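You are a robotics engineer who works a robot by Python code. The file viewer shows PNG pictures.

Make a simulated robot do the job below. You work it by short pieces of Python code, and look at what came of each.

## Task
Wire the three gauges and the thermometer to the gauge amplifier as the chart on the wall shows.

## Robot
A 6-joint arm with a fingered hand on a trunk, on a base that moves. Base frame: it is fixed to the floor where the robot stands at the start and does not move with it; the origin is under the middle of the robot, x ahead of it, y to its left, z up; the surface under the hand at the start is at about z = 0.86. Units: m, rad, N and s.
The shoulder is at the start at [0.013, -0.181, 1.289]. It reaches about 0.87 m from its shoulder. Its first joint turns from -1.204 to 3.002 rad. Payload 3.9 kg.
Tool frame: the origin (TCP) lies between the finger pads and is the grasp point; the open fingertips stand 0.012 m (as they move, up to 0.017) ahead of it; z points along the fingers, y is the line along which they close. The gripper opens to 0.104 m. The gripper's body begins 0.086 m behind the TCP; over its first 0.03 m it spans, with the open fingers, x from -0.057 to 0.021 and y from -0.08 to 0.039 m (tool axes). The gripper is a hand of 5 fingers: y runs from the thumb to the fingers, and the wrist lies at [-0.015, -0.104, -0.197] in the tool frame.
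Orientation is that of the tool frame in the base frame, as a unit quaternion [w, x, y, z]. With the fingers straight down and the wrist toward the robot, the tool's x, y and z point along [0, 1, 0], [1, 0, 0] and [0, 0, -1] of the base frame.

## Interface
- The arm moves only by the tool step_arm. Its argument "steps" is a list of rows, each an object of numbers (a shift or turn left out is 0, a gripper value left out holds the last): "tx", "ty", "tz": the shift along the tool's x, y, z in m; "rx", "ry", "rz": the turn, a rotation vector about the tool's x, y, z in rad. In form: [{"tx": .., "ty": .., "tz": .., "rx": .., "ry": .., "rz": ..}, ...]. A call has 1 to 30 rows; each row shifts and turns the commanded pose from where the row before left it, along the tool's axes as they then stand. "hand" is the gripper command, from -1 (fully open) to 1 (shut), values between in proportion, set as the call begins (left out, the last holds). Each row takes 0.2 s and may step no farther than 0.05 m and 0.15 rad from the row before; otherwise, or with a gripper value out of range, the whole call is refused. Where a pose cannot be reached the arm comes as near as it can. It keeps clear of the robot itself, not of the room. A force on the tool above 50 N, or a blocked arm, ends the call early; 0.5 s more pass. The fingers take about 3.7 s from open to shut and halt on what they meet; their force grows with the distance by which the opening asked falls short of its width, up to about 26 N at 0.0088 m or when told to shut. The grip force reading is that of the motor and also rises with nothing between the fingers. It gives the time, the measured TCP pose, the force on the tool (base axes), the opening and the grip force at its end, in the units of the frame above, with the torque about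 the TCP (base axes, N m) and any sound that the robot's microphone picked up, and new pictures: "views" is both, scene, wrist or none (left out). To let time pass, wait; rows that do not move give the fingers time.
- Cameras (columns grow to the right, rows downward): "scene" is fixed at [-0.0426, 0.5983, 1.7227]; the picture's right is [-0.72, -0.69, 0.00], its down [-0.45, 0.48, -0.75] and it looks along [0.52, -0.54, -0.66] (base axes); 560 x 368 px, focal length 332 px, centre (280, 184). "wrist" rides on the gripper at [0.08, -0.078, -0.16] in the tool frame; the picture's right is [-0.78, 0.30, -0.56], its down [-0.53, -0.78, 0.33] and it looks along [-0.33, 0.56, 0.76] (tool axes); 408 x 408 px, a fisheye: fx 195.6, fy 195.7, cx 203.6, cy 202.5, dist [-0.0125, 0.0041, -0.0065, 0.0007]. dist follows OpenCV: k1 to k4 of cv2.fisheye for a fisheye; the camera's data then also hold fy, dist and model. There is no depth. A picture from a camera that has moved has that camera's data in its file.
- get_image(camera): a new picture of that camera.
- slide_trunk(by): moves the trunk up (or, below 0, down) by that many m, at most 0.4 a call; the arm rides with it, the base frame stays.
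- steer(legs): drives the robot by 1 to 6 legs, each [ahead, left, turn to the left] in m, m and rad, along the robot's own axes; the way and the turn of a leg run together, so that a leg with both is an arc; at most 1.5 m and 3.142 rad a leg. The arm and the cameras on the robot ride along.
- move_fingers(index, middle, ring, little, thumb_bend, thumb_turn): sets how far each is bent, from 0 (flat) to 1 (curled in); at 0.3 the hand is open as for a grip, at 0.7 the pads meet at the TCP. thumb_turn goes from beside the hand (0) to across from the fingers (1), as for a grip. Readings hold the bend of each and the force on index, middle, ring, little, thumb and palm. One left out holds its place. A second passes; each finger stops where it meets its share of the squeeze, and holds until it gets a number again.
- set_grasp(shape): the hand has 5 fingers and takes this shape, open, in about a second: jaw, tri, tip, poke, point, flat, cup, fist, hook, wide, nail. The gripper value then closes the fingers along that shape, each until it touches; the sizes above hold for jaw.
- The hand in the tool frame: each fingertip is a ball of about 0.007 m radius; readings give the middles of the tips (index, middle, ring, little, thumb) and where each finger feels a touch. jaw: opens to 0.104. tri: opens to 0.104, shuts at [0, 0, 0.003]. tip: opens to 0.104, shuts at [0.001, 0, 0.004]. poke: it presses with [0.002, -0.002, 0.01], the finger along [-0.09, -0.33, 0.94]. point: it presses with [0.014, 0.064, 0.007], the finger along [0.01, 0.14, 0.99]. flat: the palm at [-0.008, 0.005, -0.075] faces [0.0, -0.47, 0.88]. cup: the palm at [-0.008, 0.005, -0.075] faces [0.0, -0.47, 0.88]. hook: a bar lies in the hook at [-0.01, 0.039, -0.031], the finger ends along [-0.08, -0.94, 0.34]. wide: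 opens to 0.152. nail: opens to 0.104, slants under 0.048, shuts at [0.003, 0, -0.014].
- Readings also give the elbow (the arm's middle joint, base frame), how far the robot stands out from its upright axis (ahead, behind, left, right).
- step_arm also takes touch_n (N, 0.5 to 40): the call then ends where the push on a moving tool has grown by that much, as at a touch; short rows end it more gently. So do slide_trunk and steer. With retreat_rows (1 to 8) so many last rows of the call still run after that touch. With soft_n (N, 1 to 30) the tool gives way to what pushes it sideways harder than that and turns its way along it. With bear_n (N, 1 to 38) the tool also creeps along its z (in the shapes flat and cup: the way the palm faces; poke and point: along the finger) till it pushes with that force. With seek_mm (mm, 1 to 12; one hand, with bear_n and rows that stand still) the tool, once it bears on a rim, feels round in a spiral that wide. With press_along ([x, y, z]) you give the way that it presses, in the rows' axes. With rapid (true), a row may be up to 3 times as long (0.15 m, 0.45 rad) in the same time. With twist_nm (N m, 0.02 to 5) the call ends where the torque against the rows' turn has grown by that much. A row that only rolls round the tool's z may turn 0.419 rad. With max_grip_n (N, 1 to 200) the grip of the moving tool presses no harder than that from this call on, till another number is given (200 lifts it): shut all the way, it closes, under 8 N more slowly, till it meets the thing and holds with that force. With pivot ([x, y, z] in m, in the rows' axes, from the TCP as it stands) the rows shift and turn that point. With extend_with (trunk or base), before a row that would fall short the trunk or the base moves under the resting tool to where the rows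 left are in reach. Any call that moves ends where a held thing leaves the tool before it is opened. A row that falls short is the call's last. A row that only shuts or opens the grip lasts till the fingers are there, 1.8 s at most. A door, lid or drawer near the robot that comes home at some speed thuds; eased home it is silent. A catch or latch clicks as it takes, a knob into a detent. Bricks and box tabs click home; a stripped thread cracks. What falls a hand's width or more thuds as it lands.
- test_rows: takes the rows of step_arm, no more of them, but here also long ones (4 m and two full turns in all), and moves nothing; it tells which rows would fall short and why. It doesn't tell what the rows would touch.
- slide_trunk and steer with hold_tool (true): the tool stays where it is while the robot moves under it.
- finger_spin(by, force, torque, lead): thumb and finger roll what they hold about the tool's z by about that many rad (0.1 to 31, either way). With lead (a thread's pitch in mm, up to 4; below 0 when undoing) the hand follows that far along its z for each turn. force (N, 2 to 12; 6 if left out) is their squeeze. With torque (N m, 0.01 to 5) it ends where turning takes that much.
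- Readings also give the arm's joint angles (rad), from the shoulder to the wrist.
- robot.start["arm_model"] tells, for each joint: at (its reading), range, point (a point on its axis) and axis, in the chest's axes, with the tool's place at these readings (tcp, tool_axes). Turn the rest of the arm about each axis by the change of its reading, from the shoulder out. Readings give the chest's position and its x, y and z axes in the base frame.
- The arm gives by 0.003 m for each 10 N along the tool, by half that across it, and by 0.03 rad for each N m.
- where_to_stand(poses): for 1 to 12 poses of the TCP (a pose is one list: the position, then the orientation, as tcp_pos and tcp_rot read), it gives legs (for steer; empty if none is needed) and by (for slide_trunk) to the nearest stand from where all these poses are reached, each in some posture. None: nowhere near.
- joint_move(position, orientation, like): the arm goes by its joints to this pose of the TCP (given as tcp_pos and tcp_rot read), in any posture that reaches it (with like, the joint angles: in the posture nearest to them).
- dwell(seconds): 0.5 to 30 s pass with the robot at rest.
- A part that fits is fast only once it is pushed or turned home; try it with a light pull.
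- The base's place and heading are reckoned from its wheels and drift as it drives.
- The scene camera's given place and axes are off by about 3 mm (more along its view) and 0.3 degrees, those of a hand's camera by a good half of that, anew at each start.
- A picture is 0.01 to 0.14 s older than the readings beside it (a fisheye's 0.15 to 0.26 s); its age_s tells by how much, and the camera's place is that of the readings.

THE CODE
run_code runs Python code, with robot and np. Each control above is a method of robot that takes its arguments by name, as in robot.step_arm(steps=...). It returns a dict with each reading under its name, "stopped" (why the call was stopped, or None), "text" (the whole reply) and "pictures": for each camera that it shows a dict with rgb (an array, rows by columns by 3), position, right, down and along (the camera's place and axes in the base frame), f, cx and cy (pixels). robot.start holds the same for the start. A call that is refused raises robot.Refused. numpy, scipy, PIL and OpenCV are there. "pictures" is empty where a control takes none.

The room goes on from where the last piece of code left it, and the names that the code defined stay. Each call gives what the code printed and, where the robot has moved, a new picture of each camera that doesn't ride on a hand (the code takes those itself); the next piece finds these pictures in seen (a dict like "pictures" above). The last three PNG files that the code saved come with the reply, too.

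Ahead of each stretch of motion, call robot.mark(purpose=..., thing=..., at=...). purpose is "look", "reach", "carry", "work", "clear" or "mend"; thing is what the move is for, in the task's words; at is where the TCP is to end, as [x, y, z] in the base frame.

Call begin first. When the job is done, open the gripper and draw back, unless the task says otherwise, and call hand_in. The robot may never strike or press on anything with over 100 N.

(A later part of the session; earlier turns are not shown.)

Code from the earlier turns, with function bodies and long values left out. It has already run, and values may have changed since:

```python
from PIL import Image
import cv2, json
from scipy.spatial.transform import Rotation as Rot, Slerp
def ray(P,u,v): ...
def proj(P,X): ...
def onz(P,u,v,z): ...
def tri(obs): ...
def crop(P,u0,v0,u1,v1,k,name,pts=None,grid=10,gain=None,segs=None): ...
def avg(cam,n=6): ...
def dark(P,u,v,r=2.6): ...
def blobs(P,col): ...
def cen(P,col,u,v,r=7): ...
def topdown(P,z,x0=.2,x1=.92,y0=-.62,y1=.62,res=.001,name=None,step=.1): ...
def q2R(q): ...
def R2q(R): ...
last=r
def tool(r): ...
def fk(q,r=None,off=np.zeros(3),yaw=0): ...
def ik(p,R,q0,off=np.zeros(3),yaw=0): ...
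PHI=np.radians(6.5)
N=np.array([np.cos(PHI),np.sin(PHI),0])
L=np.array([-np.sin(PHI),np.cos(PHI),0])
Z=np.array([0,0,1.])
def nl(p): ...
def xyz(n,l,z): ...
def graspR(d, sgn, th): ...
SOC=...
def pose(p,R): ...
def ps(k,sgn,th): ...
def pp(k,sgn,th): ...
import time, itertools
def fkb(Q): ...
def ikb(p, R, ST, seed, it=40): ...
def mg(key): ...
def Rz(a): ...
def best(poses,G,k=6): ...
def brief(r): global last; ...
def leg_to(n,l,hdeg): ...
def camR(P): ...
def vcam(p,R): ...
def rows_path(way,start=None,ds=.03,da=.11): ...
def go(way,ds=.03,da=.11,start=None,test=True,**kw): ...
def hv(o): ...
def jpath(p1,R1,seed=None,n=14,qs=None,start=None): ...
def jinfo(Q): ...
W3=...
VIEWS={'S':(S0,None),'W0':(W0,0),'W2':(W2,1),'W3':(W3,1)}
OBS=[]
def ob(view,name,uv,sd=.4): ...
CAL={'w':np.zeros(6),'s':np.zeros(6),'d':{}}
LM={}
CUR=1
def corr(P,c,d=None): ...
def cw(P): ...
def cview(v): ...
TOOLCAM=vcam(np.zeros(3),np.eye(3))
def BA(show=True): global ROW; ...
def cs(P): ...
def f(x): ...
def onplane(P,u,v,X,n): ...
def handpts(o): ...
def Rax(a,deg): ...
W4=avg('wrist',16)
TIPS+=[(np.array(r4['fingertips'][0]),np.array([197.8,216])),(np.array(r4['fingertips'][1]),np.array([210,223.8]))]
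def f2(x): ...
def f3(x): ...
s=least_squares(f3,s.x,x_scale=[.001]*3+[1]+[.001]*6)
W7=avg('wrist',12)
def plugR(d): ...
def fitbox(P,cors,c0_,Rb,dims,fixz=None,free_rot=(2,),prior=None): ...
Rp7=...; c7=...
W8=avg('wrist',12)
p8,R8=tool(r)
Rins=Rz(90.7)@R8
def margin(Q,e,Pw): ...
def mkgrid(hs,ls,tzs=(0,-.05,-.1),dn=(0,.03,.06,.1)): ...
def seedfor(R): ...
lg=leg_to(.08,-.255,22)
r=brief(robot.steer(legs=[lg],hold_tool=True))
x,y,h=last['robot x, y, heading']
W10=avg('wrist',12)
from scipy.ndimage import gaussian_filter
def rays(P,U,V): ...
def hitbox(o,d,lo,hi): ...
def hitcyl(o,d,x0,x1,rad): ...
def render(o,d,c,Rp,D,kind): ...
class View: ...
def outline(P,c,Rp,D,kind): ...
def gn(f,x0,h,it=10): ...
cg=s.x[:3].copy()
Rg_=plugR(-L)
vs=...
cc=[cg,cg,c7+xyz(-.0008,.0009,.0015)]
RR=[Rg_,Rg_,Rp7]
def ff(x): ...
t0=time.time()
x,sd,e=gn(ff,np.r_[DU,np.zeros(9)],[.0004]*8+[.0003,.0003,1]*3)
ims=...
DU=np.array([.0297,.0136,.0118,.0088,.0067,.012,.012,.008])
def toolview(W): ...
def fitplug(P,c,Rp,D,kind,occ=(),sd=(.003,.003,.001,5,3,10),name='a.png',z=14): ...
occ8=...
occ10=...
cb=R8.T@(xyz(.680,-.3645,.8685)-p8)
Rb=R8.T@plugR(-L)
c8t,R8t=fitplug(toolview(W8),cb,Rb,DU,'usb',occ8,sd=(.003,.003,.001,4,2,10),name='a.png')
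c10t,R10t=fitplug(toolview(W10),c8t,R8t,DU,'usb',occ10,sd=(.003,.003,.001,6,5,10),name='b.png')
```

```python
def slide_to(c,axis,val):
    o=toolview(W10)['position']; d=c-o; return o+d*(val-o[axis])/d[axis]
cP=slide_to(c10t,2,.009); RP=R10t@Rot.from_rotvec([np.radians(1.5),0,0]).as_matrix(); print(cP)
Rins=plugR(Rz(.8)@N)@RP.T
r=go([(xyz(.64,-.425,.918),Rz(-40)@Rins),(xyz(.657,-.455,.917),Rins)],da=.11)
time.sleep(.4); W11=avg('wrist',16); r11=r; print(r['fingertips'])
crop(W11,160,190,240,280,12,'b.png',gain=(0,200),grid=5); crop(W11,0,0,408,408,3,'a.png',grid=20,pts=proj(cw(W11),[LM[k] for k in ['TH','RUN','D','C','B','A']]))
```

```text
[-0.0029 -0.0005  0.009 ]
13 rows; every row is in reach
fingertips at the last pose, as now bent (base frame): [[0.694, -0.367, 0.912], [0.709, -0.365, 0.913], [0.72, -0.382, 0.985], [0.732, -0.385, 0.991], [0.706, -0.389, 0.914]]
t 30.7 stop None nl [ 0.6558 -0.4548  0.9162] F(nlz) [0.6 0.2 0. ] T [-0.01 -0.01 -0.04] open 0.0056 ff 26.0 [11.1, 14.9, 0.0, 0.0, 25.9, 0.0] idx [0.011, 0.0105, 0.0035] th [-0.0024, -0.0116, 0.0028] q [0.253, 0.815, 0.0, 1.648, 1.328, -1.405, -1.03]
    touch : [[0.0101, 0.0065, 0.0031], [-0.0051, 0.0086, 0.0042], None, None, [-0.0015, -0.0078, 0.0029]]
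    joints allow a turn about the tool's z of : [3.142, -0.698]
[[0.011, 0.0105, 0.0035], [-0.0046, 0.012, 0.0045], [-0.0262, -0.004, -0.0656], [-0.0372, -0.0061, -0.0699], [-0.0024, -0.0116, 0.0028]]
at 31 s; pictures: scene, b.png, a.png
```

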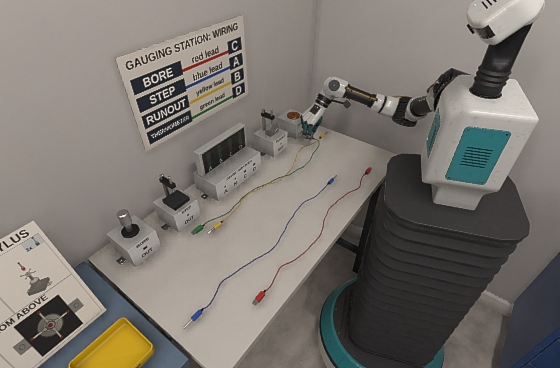

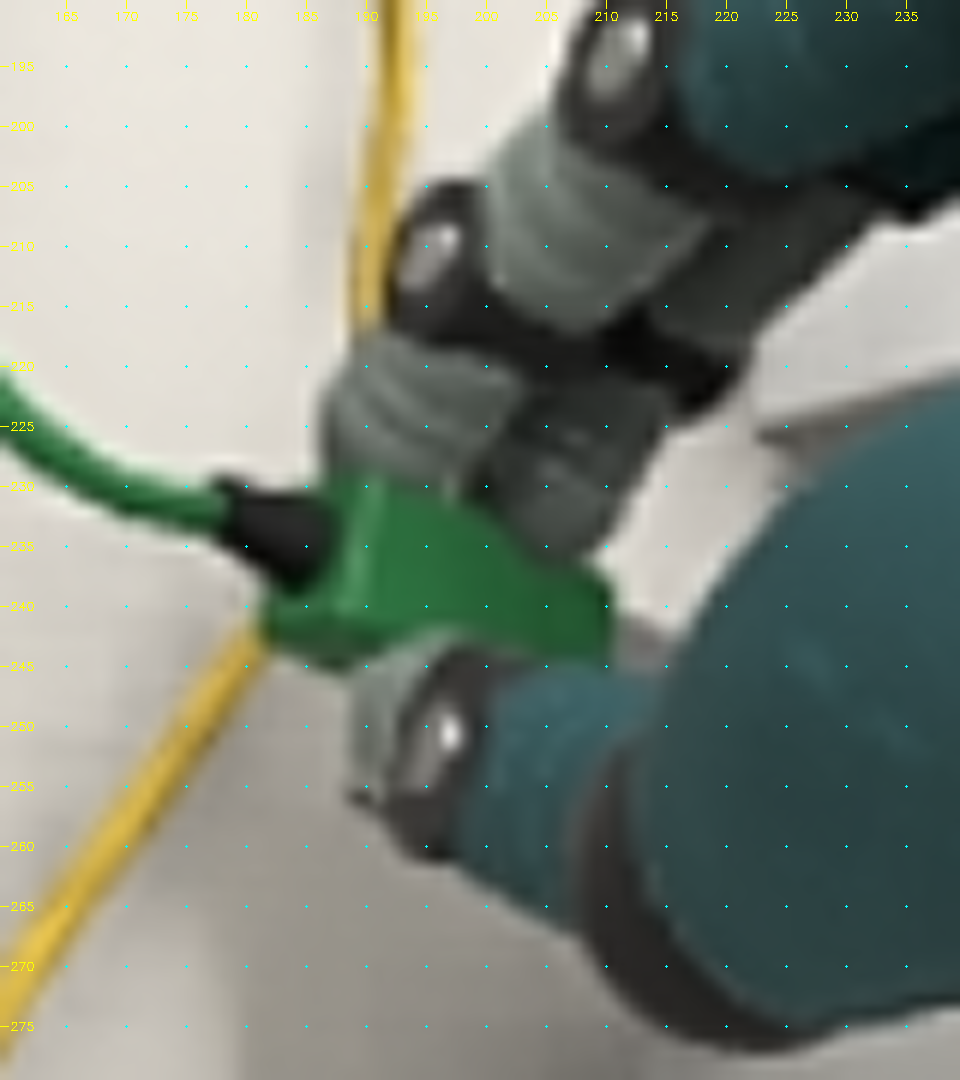

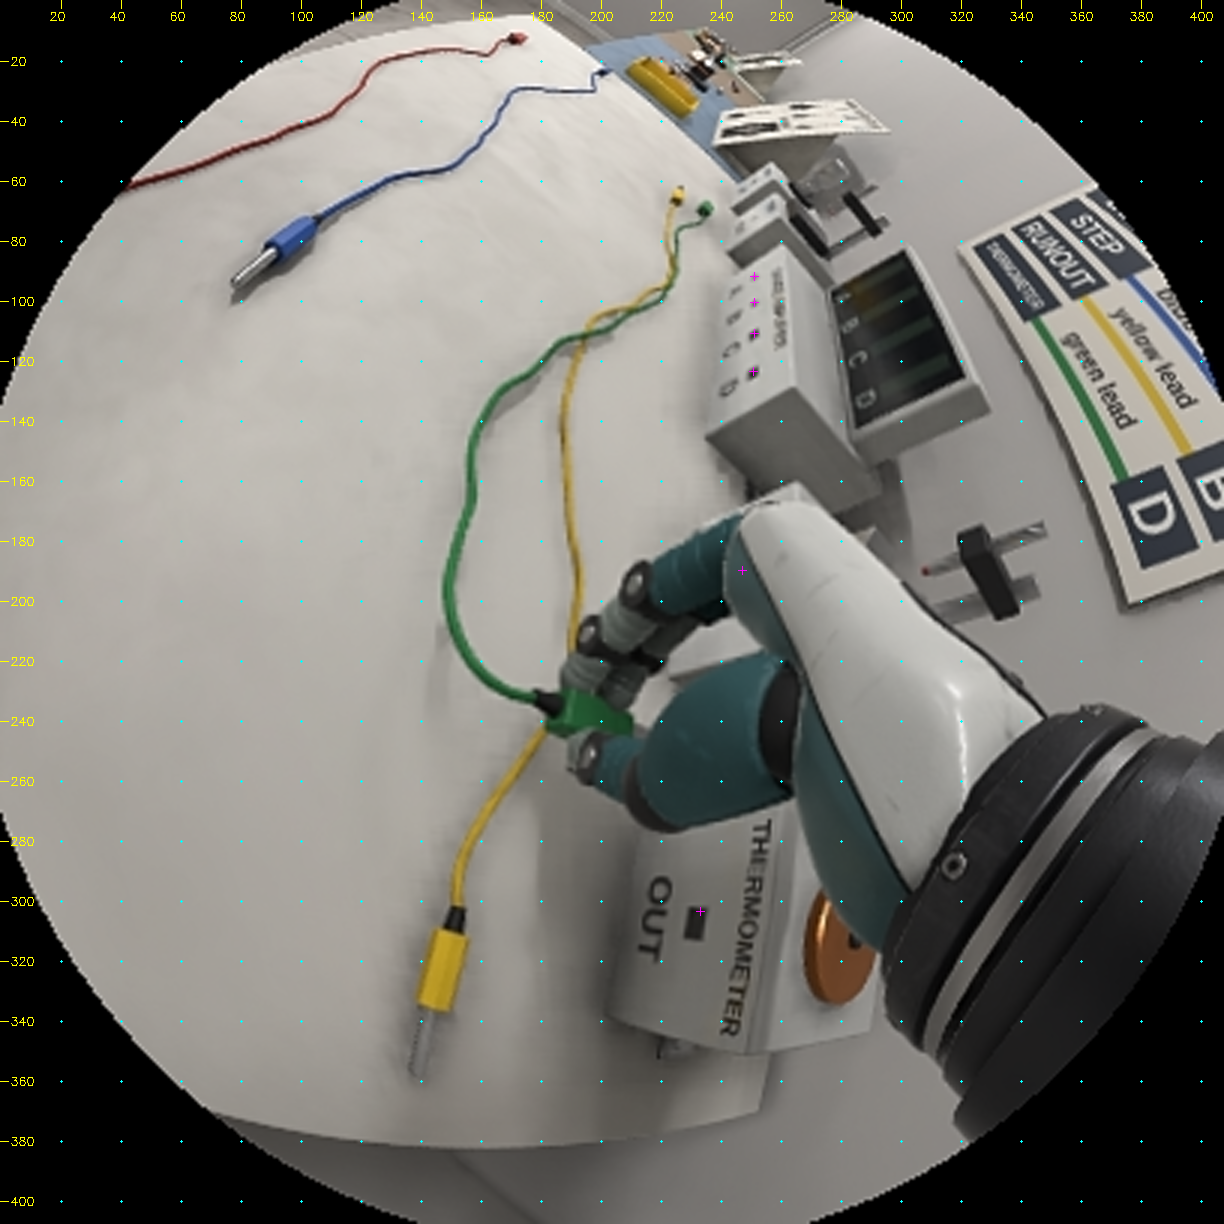

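```python
from scipy.sparse import lil_matrix
VN={}
def BA(show=True,only=None):
    global ROW
    names=sorted({o[1] for o in OBS}); st=sorted({s for P,s in VIEWS.values() if s is not None and s!=CUR}); wv=[v for v in VIEWS if VIEWS[v][1] is not None]
    for k in names:
        if k not in LM: LM[k]=tri([(cview(o[0]),*o[2]) for o in OBS if o[1]==k])[0]
    a0=15; a1=a0+3*len(st); a2=a1+6*len(wv)
    x0=np.r_[CAL['w'],CAL['s'],ROW,np.zeros(a2-a0),np.concatenate([LM[k] for k in names])]
    by={v:[o for o in OBS if o[0]==v] for v in VIEWS}; by={v:(np.array([names.index(o[1]) for o in l]),np.array([o[2] for o in l]),np.array([o[3] for o in l])) for v,l in by.items() if l}
    si=[names.index(k) for k in SOC]; bi=[i for i,k in enumerate(names) if k[-2:] in ('BL','BR') and len(k)>2]
    def fv(x,v):
        ii,uv,sd=by[v]; X=x[a2:].reshape(-1,3); P,s=VIEWS[v]; s0=0 if s is None else s
        d=x[a0+3*st.index(s0):][:3] if s0 in st else None
        Q=corr(P,x[6:12],d) if s is None else corr(P,x[:6]+x[a1+6*wv.index(v):][:6],d)
        return ((np.atleast_2d(proj(Q,X[ii]))-uv)/sd[:,None]).ravel()
    def fp(x):
        X=x[a2:].reshape(-1,3); nn=np.array([np.cos(x[12]),np.sin(x[12]),0]); Q=corr(TOOLCAM,x[:6])
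        return np.concatenate([x[:3]/[.002,.002,.003],x[3:6]/.0035,x[6:9]/[.003,.003,.006],x[9:12]/.0055,x[a0:a1]/.025,x[a1:a2]/np.tile([.0004]*3+[.001]*3,len(wv)),
            ((proj(Q,[t for t,_ in TIPS])-[u for _,u in TIPS])/.8).ravel(),(X[si]@nn-x[13])/.0004,(X[si,2]-x[14])/.0003,(X[bi]@nn-x[13])/.001,(X[bi,2]-X[bi,2].mean())/.001])
    x=x0.copy()
    for it in range(6):
        E=[];Js=[]
        for v in list(by)+[None]:
            if v is None: g=fp; cols=range(len(x))
            else:
                g=lambda x:fv(x,v); s=VIEWS[v][1]; s0=0 if s is None else s
                cols=(list(range(6,12)) if s is None else list(range(6))+list(range(a1+6*wv.index(v),a1+6*wv.index(v)+6)))+(list(range(a0+3*st.index(s0),a0+3*st.index(s0)+3)) if s0 in st else [])+[a2+3*i+j for i in set(by[v][0]) for j in range(3)]
            e=g(x); J=np.zeros((len(e),len(x)))
            for c in cols: y=x.copy(); y[c]+=1e-6; J[:,c]=(g(y)-e)/1e-6
            E.append(e); Js.append(J)
        e=np.concatenate(E); J=np.concatenate(Js); w=1/np.sqrt(1+(e/2)**2); H=J.T@(J*w[:,None]); x=x-np.linalg.solve(H+1e-3*np.eye(len(x)),J.T@(w*e))
    sdv=np.sqrt(np.diag(np.linalg.inv(H+1e-3*np.eye(len(x)))))
    CAL['w']=x[:6]; CAL['s']=x[6:12]; CAL['d']={s_:x[a0+3*i:a0+3+3*i] for i,s_ in enumerate(st)}; ROW=x[12:15]
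    for i,v in enumerate(wv): VN[v]=x[a1+6*i:a1+6*i+6]
    for k,X in zip(names,x[a2:].reshape(-1,3)): LM[k]=X
    if show:
        for v in by:
            ee=fv(x,v).reshape(-1,2); bad={names[i]:tuple(float(a) for a in (q*s_).round(1)) for i,q,s_ in zip(by[v][0],ee,by[v][2]) if np.abs(q).max()>1.8}
            if bad: print(v,bad)
        print('mount',CAL['w'],sdv[:6],'row',np.degrees(ROW[0]-PHI).round(2),ROW[1:],'table z',np.mean([LM[names[i]][2] for i in bi]).round(4))
        for k in (only or names): print(k,nl(LM[k]),(sdv[a2:].reshape(-1,3)[names.index(k)]*1000).round(1))
def addview(nm,W,keys,stand=None,show=None,maxd=8):
    VIEWS[nm]=(W,CUR if stand is None else stand); P=cw(W); g=gaussian_filter(W['rgb'].mean(2),1.0); out={}
    for k in keys:
        if isinstance(k,tuple): k,uv=k; uv=np.array(uv,float)
        else: uv=proj(P,LM[k])
        hw=(.007,.005) if k in('C','D','TH','BORE') else (.003,.003)
        rad=np.linalg.norm(proj(P,[LM[k]+a*hw[0]*L+b*hw[1]*Z for a in(-1,1) for b in(-1,1)])-proj(P,LM[k]),axis=1).max()+1.3
        q=dark(W,*uv,rad); ob(nm,k,q,.25); out[k]=q; print(nm,k,np.round(q,2),'vs',proj(P,LM[k]).round(2),'r',round(rad,1))
    return out
CUR=2
o=addview('W10',W10,[('RUN',(197,158)),('D',(102,60.3)),('C',(80,40))])
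ob('W10','ampBR',(110,102.3),.7); ob('W10','ampTR',(134.3,58.5),.7); ob('W10','runBL',(154,143.3),.7)
o=addview('W11',W11,[('TH',(231.3,307)),'D','C','B','A']); ob('W11','ampBR',(234.6,145),.7); ob('W11','runBR',(222,225.7),.7)
ob('W10','YR',(248,299.2),.6); ob('W11','YR',(147,322.8),.6)
BA()
crop(W11,195,270,275,360,12,'a.png',pts=[o['TH']]); crop(W11,215,55,285,155,10,'b.png',pts=[o[k] for k in 'ABCD'])
c11t,R11t=fitplug(toolview(W11),cP,RP,DU,'usb',occ10,sd=(.003,.003,.0003,4,3,10),name='c.png'); print(c11t,R11t[:,0])
```

```text
W10 RUN [196.89 158.21] vs [195.14 157.04] r 4.6
W10 D [101.69  60.42] vs [99.8  59.69] r 7.4
W10 C [79.89 40.14] vs [78.09 39.82] r 6.6
W11 TH [231.26 307.37] vs [232.89 303.21] r 7.9
W11 D [250.48 124.01] vs [250.79 123.46] r 4.7
W11 C [250.79 111.21] vs [251.03 110.73] r 4.3
W11 B [250.97 100.83] vs [251.09 100.45] r 2.7
W11 A [251.01  92.04] vs [251.11  91.74] r 2.6
W0 {'TH': (0.5, 0.1), 'thBL': (-0.6, 1.9), 'YR': (-0.8, -0.7)}
W2 {'YR': (-0.9, -1.1)}
W7 {'D': (-0.0, 1.0)}
W10 {'runBL': (-1.3, 1.3)}
W11 {'YR': (-1.1, 2.3)}
mount [ 0.0014  0.0006 -0.0022 -0.0035  0.0031 -0.0033] [0.0005 0.0005 0.0008 0.0019 0.0017 0.0018] row 0.66 [0.7301 0.906 ] table z 0.8629
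A [ 0.7301 -0.0016  0.9059] [1.2 1.5 0.7]
B [ 0.7308 -0.0566  0.9059] [1.1 1.4 0.7]
BORE [0.7263 0.3466 0.906 ] [2.1 2.5 0.7]
C [ 0.7314 -0.1112  0.906 ] [0.9 1.1 0.6]
D [ 0.7322 -0.1659  0.9061] [0.8 0.9 0.6]
GR [ 0.7033 -0.3674  0.8676] [1.3 0.8 0.9]
RUN [ 0.7338 -0.3445  0.906 ] [0.7 0.6 0.6]
STEP [0.7282 0.1761 0.906 ] [1.7 2.  0.7]
TH [ 0.7361 -0.515   0.9058] [0.8 0.6 0.6]
YR [ 0.6485 -0.5563  0.8721] [1.  1.  1.1]
ampBR [ 0.7333 -0.2074  0.8629] [1.  1.  0.9]
ampTR [ 0.7339 -0.2067  0.9397] [1.1 1.  0.8]
runBL [ 0.735  -0.2951  0.8631] [1.  0.8 0.9]
runBR [ 0.7349 -0.3931  0.8626] [1. 1. 1.]
thBL [ 0.7359 -0.4661  0.8631] [1.2 1.4 1.1]
dx mm [ 0.1  0.  -0.1] roll,pitch,yaw [-8.4 -0.5  0.7] sd [0.2 0.1 0.2 1.  0.4 0.3] rms 0.66
[-0.003  -0.0005  0.0092] [-0.983   0.1429  0.1152]
at 31 s; pictures: a.png, b.png, c.png
```

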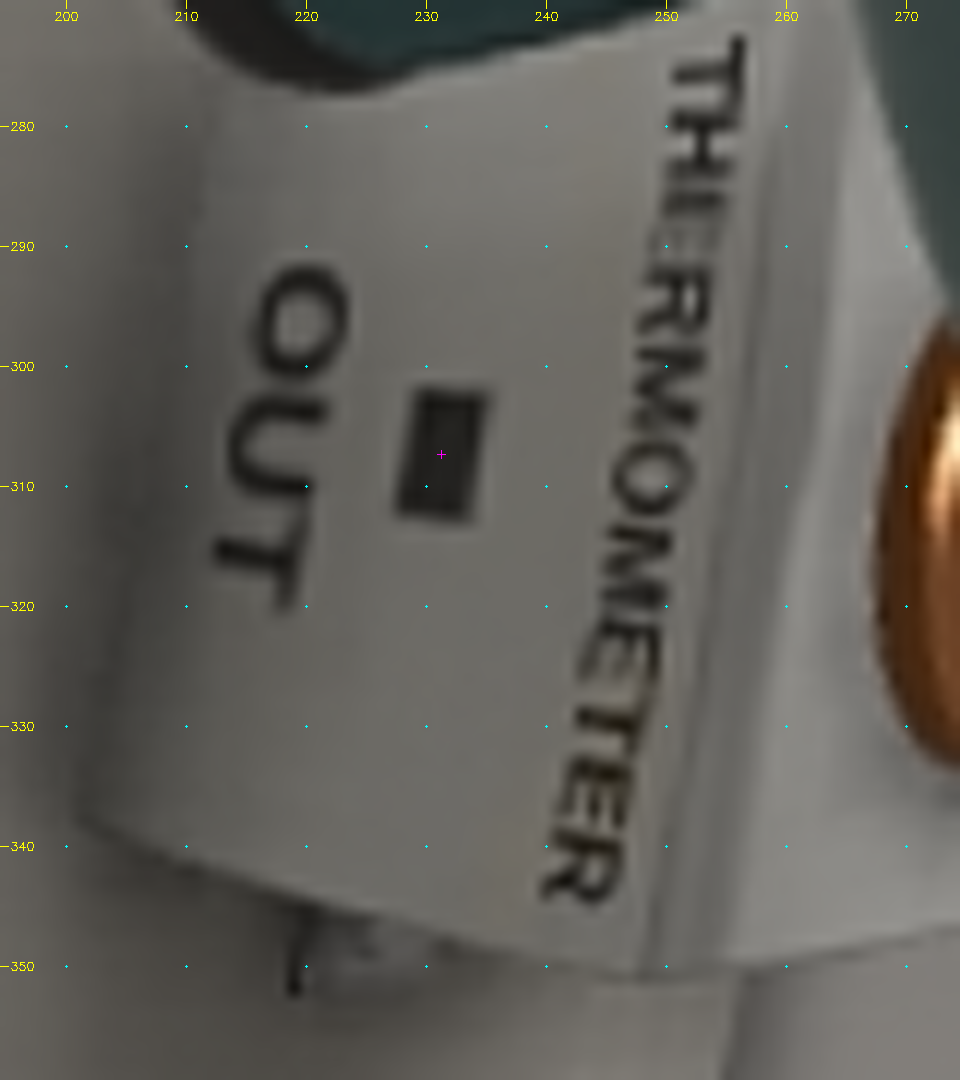

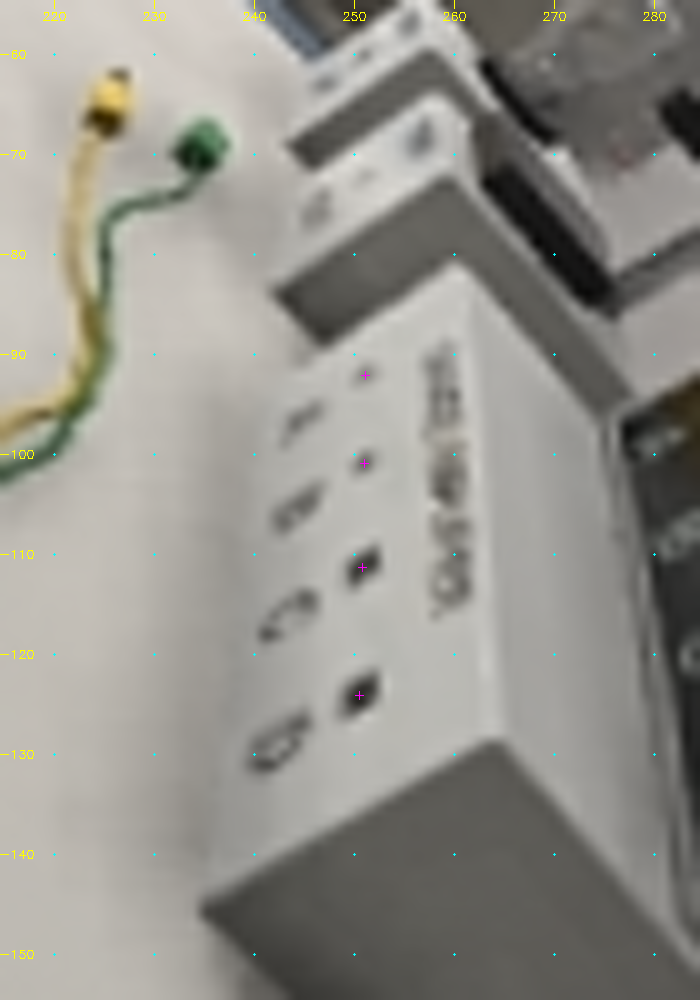

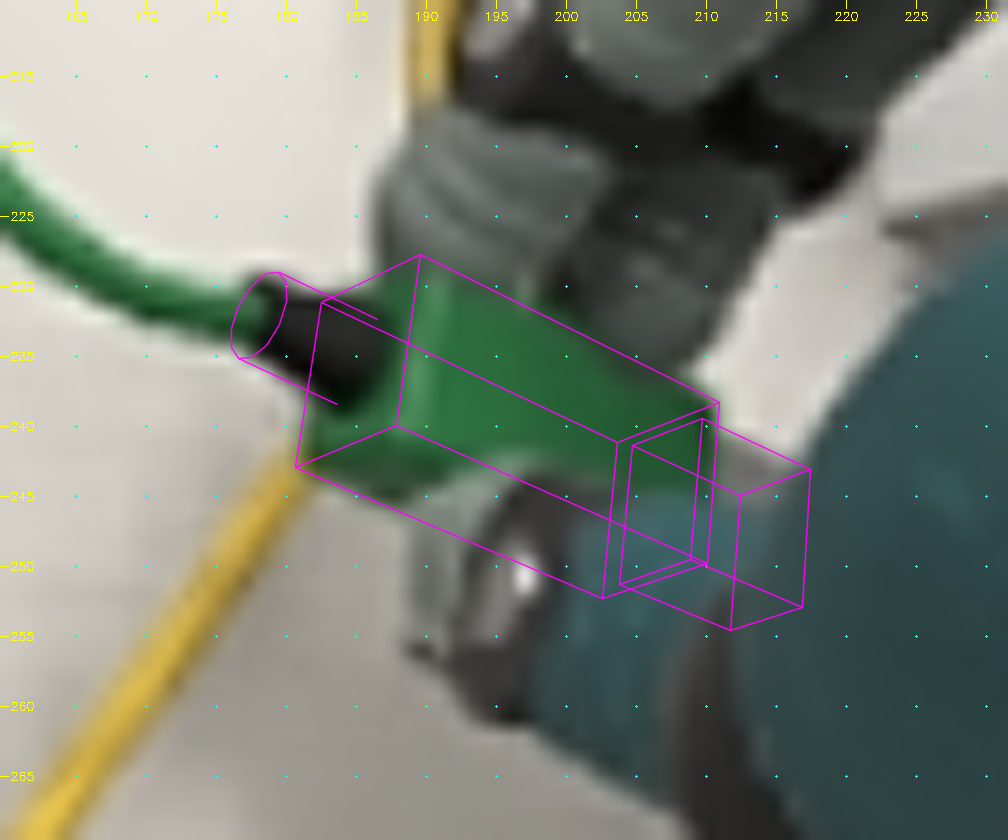

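```python
OBS[:]=[o for o in OBS if not (o[1]=='YR' and o[0] in('W10','W11'))]; BA(only=['TH','RUN'])
cP=c11t; RP=R11t@Rot.from_rotvec([np.radians(3.5),0,0]).as_matrix()
def rowN(): return np.array([np.cos(ROW[0]),np.sin(ROW[0]),0])
def inspose(k,gap,D):
    n=rowN(); R=plugR(n)@RP.T; return LM[k]-n*(gap+D[0]/2+D[5])-R@cP,R
def tiperr(k,D):
    p,R=tool(last); F=plugR(rowN()); e=F.T@(p+R@(cP+RP[:,0]*(D[0]/2+D[5]))-LM[k])
    print('tip in socket frame mm',(e*1000).round(1),'angles',np.degrees(Rot.from_matrix(F.T@R@RP).as_rotvec()).round(1)); return e
pA,RA=inspose('TH',.02,DU); pB,RB=inspose('TH',.006,DU)
r=go([(pA,RA,.02),(pB,RB,.007)]); e=tiperr('TH',DU)
time.sleep(.4); W12=avg('wrist',12); r12=r; print(r['fingertips'])
crop(W12,160,190,260,290,11,'b.png',gain=(0,200),grid=5,pts=proj(cw(W12),LM['TH'])); crop(W12,0,0,408,408,3,'a.png',grid=20,pts=proj(cw(W12),[LM[k] for k in ['TH','RUN','D','C','runBR','runBL','thBL']]))
```

```text
W0 {'thBL': (-0.8, 1.8)}
W7 {'D': (-0.0, 0.9)}
W10 {'runBL': (-1.3, 1.5)}
mount [ 0.0015  0.0007 -0.0011 -0.0039  0.0029 -0.0031] [0.0005 0.0005 0.0009 0.0019 0.0017 0.0018] row 0.61 [0.7299 0.9061] table z 0.8633
TH [ 0.7354 -0.5146  0.906 ] [0.9 0.6 0.6]
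RUN [ 0.7333 -0.3453  0.9061] [0.7 0.6 0.6]
6 rows; every row is in reach
fingertips at the last pose, as now bent (base frame): [[0.744, -0.422, 0.911], [0.759, -0.42, 0.913], [0.771, -0.443, 0.983], [0.782, -0.446, 0.988], [0.755, -0.444, 0.912]]
t 32.4 stop None nl [ 0.7017 -0.5158  0.9138] F(nlz) [ 0.5 -0.2 -0.9] T [-0.01 -0.01  0.01] open 0.0064 ff 25.9 [14.4, 13.2, 0.0, 0.1, 28.0, 0.0] idx [0.0103, 0.0115, 0.0036] th [-0.0024, -0.0116, 0.0028] q [0.457, 0.831, 0.0, 1.244, 1.429, -1.477, -1.297]
    touch : [[0.0102, 0.0075, 0.0035], [-0.0145, 0.0082, 0.0043], None, None, [-0.0018, -0.0073, 0.003]]
    joints allow a turn about the tool's z of : [3.491, -0.698]
tip in socket frame mm [-3.  -1.  -0.9] angles [-0.4 -0.1  0. ]
[[0.0103, 0.0115, 0.0036], [-0.0135, 0.0125, 0.0039], [-0.0262, -0.004, -0.0656], [-0.0372, -0.0061, -0.0699], [-0.0024, -0.0116, 0.0028]]
at 33 s; pictures: scene, b.png, a.png
```

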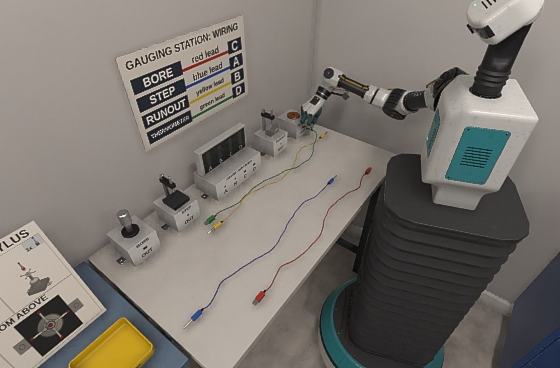

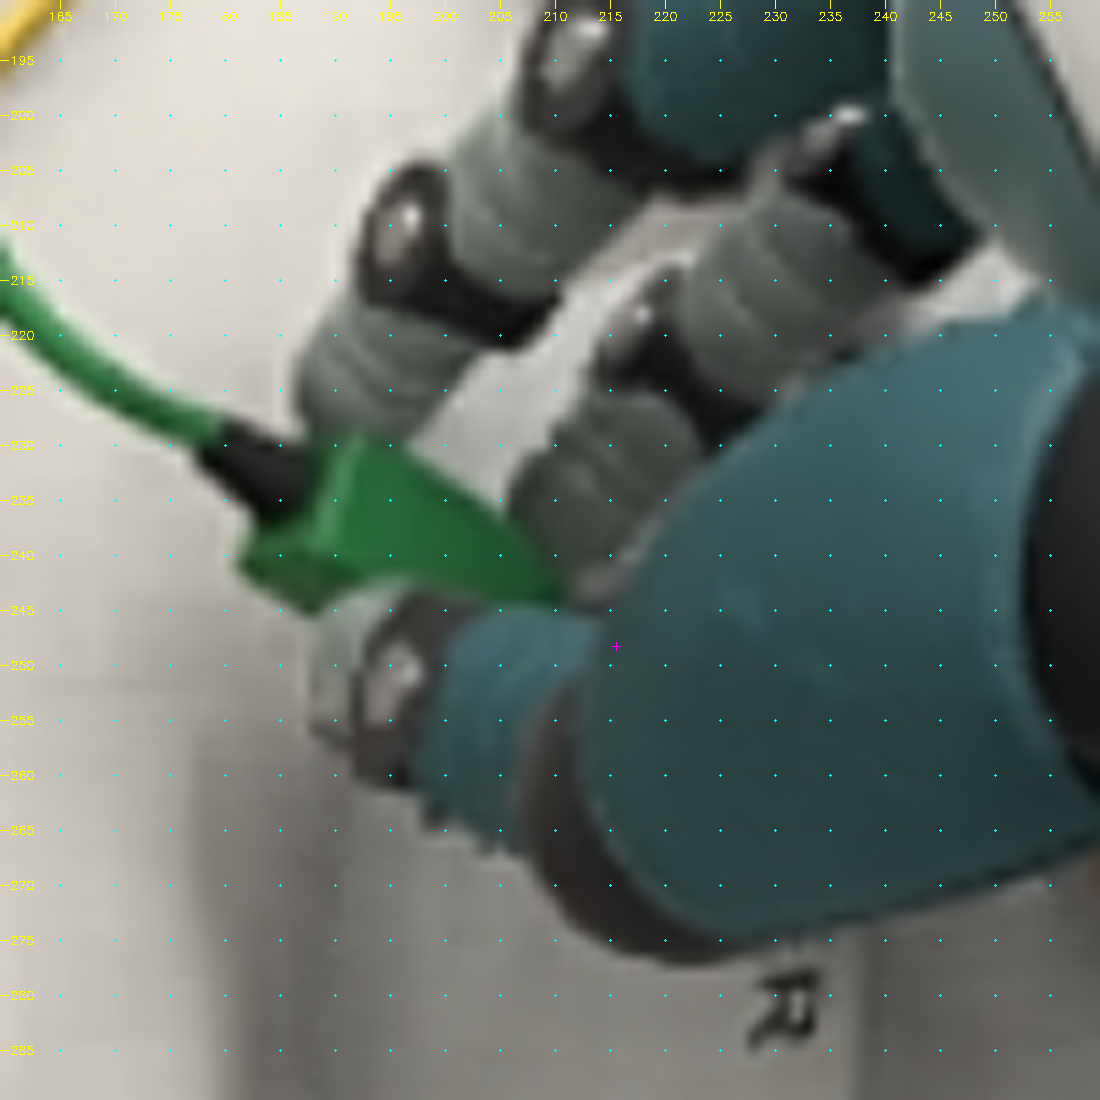

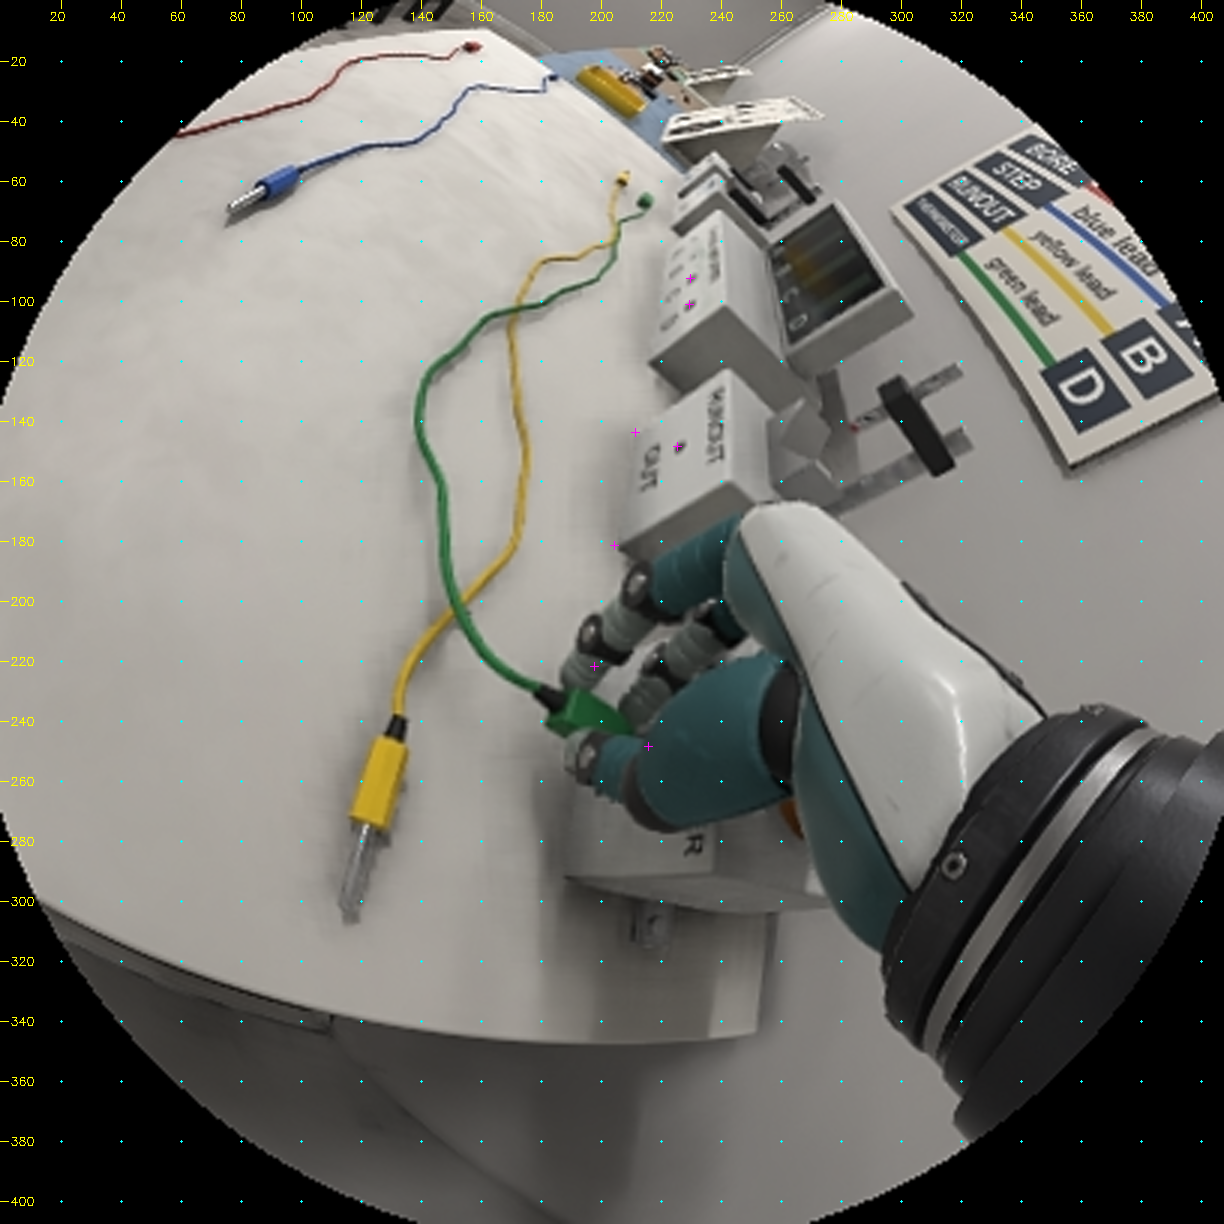

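```python
o=addview('W12',W12,[('RUN',(226.3,149)),'D','C']); ob('W12','runBR',(204.8,182.3),.7); ob('W12','ampBR',(215.5,120),.7)
ob('W11','thBR',(200.7,338),.7); ob('W12','thBR',(188,292),.7); ob('W4','thBR',(185.8,304),.7)
ob('W11','thTR',(249,351.2),.7); ob('W12','thTR',(237.7,291.5),.7); ob('W4','thTR',(228.7,311.2),.7)
BA(only=['TH','RUN','thBR','thTR','thBL'])
occ12=[[(187.3,258),(187.5,247),(190,244),(195,242.5),(200,243),(204,244.3),(210,244.6),(214,245.5),(217,236),(230,222),(240,270),(183,270)]]
c12t,R12t=fitplug(toolview(W12),cP+[0,-.001,0],RP@Rz(-9),DU,'usb',occ12,sd=(.003,.003,.0003,4,3,10),name='c.png'); print(c12t,R12t[:,0],R12t[:,1])
cP,RP=c12t,R12t; e=tiperr('TH',DU)
```

```text
W12 RUN [226.18 148.68] vs [225.39 148.4 ] r 3.8
W12 D [229.51 101.49] vs [229.2  101.07] r 4.3
W12 C [230.2  92.6] vs [229.73  92.19] r 3.9
W0 {'thBL': (-0.7, 1.8)}
W7 {'D': (-0.0, 1.0)}
W10 {'runBL': (-1.3, 1.4)}
mount [ 0.0016  0.0007 -0.0013 -0.0033  0.0024 -0.004 ] [0.0005 0.0005 0.0008 0.0018 0.0016 0.0018] row 0.71 [0.7298 0.906 ] table z 0.863
TH [ 0.7361 -0.5146  0.9058] [0.7 0.6 0.6]
RUN [ 0.7337 -0.345   0.9061] [0.6 0.6 0.6]
thBR [ 0.738  -0.5638  0.8629] [1.  0.8 1. ]
thTR [ 0.739  -0.5643  0.9403] [1.4 0.8 1.1]
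thBL [ 0.736  -0.4666  0.8631] [1.2 1.3 1.1]
dx mm [ 1.1  0.7 -0.2] roll,pitch,yaw [-2.8 -1.1 -0.1] sd [0.2 0.2 0.3 1.2 0.7 0.6] rms 0.6
[-0.0041 -0.0008  0.0095] [-0.9965 -0.0127  0.0823] [-0.0005  0.9892  0.1463]
tip in socket frame mm [-2.9 -5.7 -0.6] angles [-3.2 -1.  -9.2]
at 33 s; pictures: c.png
```

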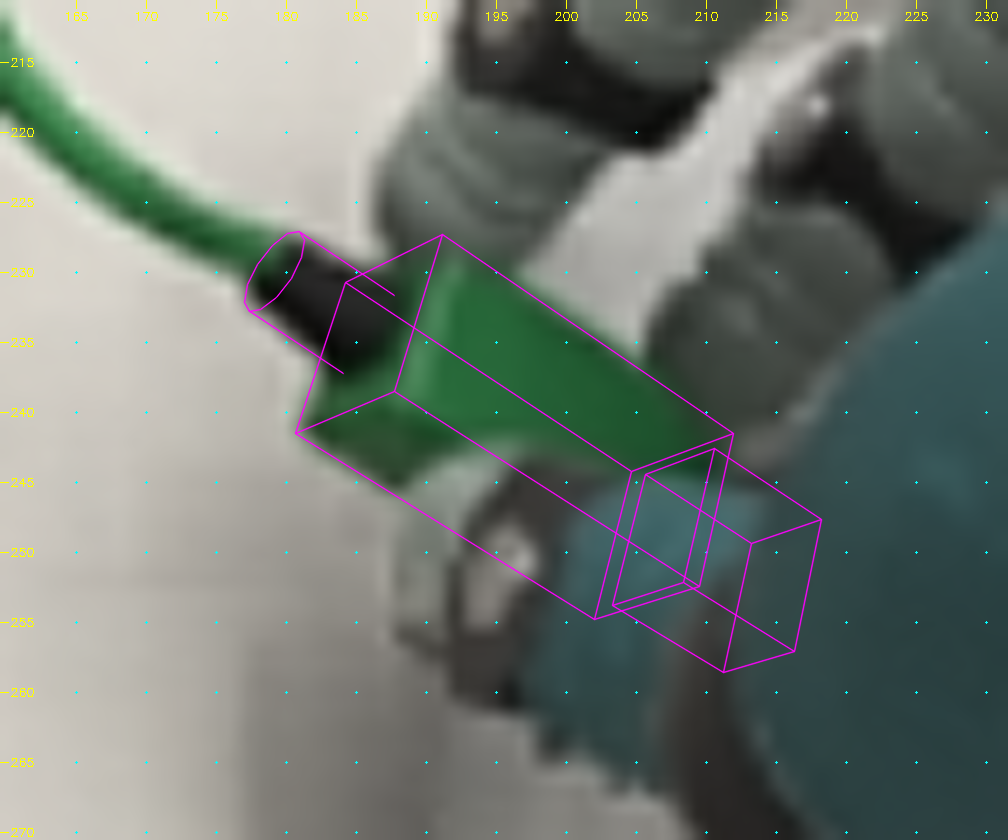

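```python
RP=R12t@Rot.from_rotvec(np.radians([1.5,.7,.4])).as_matrix()
pB,RB=inspose('TH',.004,DU)
r=go([(pB,RB)],da=.06,test=False); e=tiperr('TH',DU)
time.sleep(.4); W13=avg('wrist',12); r13=r; print(r['fingertips'])
c13t,R13t=fitplug(toolview(W13),cP,RP,DU,'usb',occ12,sd=(.003,.003,.0003,4,3,10),name='c.png')
```

```text
t 34.1 stop None nl [ 0.6987 -0.5143  0.9166] F(nlz) [-0.9  0.5 -0.7] T [-0.02  0.01 -0.01] open 0.0059 ff 26.3 [11.0, 15.8, 0.0, 0.0, 26.4, 0.0] idx [0.0113, 0.0078, 0.0032] th [-0.005, -0.0116, 0.0035] q [0.567, 0.792, 0.0, 1.107, 1.426, -1.628, -1.468]
    touch : [[0.0102, 0.0042, 0.0038], [-0.0108, 0.0103, 0.0061], None, None, [-0.004, -0.008, 0.0031]]
    joints allow a turn about the tool's z of : [3.491, -0.524]
tip in socket frame mm [-5.7  1.   1.5] angles [-0.1  0.2 -0.2]
[[0.0113, 0.0078, 0.0032], [-0.0093, 0.0138, 0.0044], [-0.0262, -0.004, -0.0656], [-0.0372, -0.0061, -0.0699], [-0.005, -0.0116, 0.0035]]
dx mm [ 0.2  0.6 -0.4] roll,pitch,yaw [-5.6  2.  14.2] sd [0.2 0.2 0.2 1.  0.5 0.4] rms 0.67
at 34 s; pictures: scene, c.png
```

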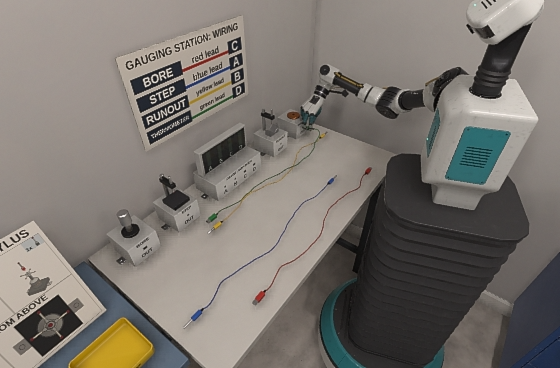

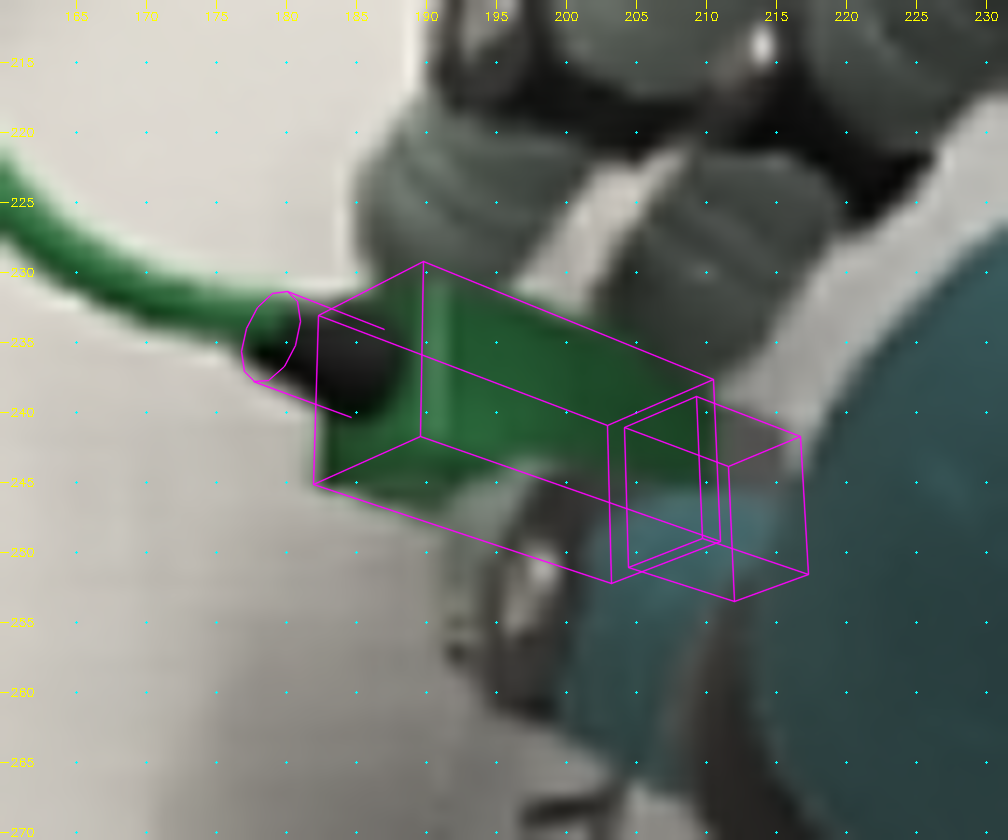

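```python
cP=slide_to(c13t,2,.0083); RP=R13t@Rot.from_rotvec(np.radians([1.5,0,0])).as_matrix()
e=tiperr('TH',DU)
pB,RB=inspose('TH',.004,DU)
r=go([(pB,RB)],da=.05,test=False); e=tiperr('TH',DU)
time.sleep(.4); W14=avg('wrist',12); r14=r; print(r['fingertips'])
c14t,R14t=fitplug(toolview(W14),cP,RP,DU,'usb',occ12,sd=(.003,.003,.0003,4,3,10),name='c.png')
```

```text
tip in socket frame mm [-7.3  7.1  1.4] angles [-4.2  2.4 14. ]
t 35.9 stop None nl [ 0.6985 -0.513   0.9145] F(nlz) [-2.5  1.8 -1.5] T [-0.02  0.02  0.03] open 0.0 ff 19.7 [7.7, 19.5, 0.0, 0.1, 21.9, 0.0] idx [0.0094, 0.0059, 0.0024] th [-0.0169, -0.0001, -0.0019] q [0.337, 0.904, 0.0, 1.304, 1.602, -1.3, -1.267]
    touch : [[0.0058, 0.0033, 0.0015], [-0.0111, 0.0129, 0.014], None, None, [-0.0142, 0.0006, 0.003]]
    joints allow a turn about the tool's z of : [3.316, -1.047]
tip in socket frame mm [-6.3  1.6  0.9] angles [ 0.5 -0.2  0. ]
[[0.0094, 0.0059, 0.0024], [-0.0077, 0.0145, 0.0068], [-0.025, -0.0049, -0.0634], [-0.037, -0.0077, -0.0689], [-0.0169, -0.0001, -0.0019]]
dx mm [-0.7 -2.8 -0.2] roll,pitch,yaw [  8.   -2.9 -21.2] sd [0.4 0.3 0.3 1.6 1.5 1.3] rms 0.5
at 37 s; pictures: scene, c.png
```

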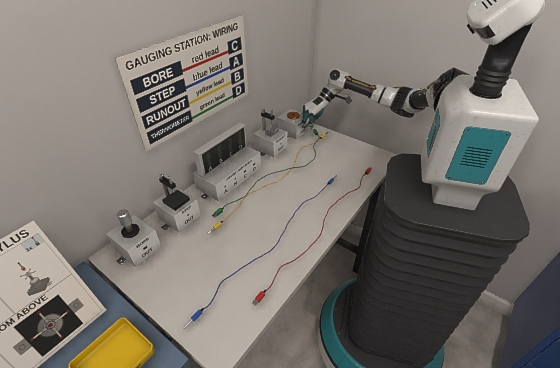

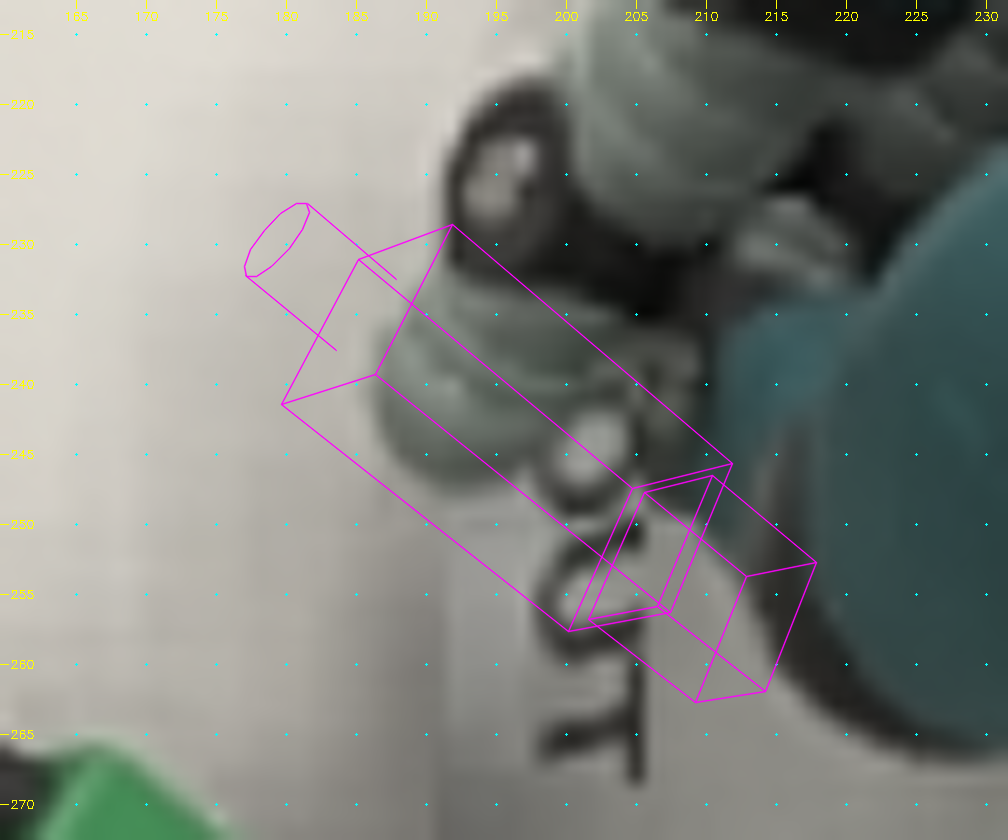

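```python
print(r['text'])
W15=avg('wrist',12); S15=avg('scene',2)
crop(W15,0,0,408,408,3,'a.png',grid=20); crop(W15,110,200,250,330,8,'b.png',gain=(0,220)); crop(S15,190,100,350,245,7,'c.png')
```

```text
t: 35.9
tcp_pos: [0.7521, -0.4306, 0.9145]
tcp_rot: [0.069, 0.06, 0.991, 0.098]
force: [-2.7, 1.5, -1.5]
wrist_torque: [-0.02, 0.02, 0.03]
opening: 0.0
finger_force: 19.7
shape: tri
bend: [0.7, 0.62, 1.0, 1.0, 0.71, 1.0]
finger forces: [7.7, 19.5, 0.0, 0.1, 21.9, 0.0]
fingertips: [[0.0094, 0.0059, 0.0024], [-0.0077, 0.0145, 0.0068], [-0.025, -0.0049, -0.0634], [-0.037, -0.0077, -0.0689], [-0.0169, -0.0001, -0.0019]]
touch: [[0.0058, 0.0033, 0.0015], [-0.0111, 0.0129, 0.014], -, -, [-0.0142, 0.0006, 0.003]]
joint angles: [0.337, 0.904, 0.0, 1.304, 1.602, -1.3, -1.267]
elbow: [0.4077, -0.5865, 1.1081]
joints allow a turn about the tool's z of: [3.316, -1.047]
trunk travel left (down, up): [-0.392, 0.066]
robot x, y, heading: [0.1084, -0.2434, 0.482]
stands out: [0.528, 0.321, 0.284, 0.633]
chest position: [0.088, -0.2626, 1.2889]
chest axes: [[0.8845, 0.4663, -0.0129], [-0.4663, 0.8846, 0.0038], [0.0132, 0.0026, 0.9999]]
at 37 s; pictures: a.png, b.png, c.png
```

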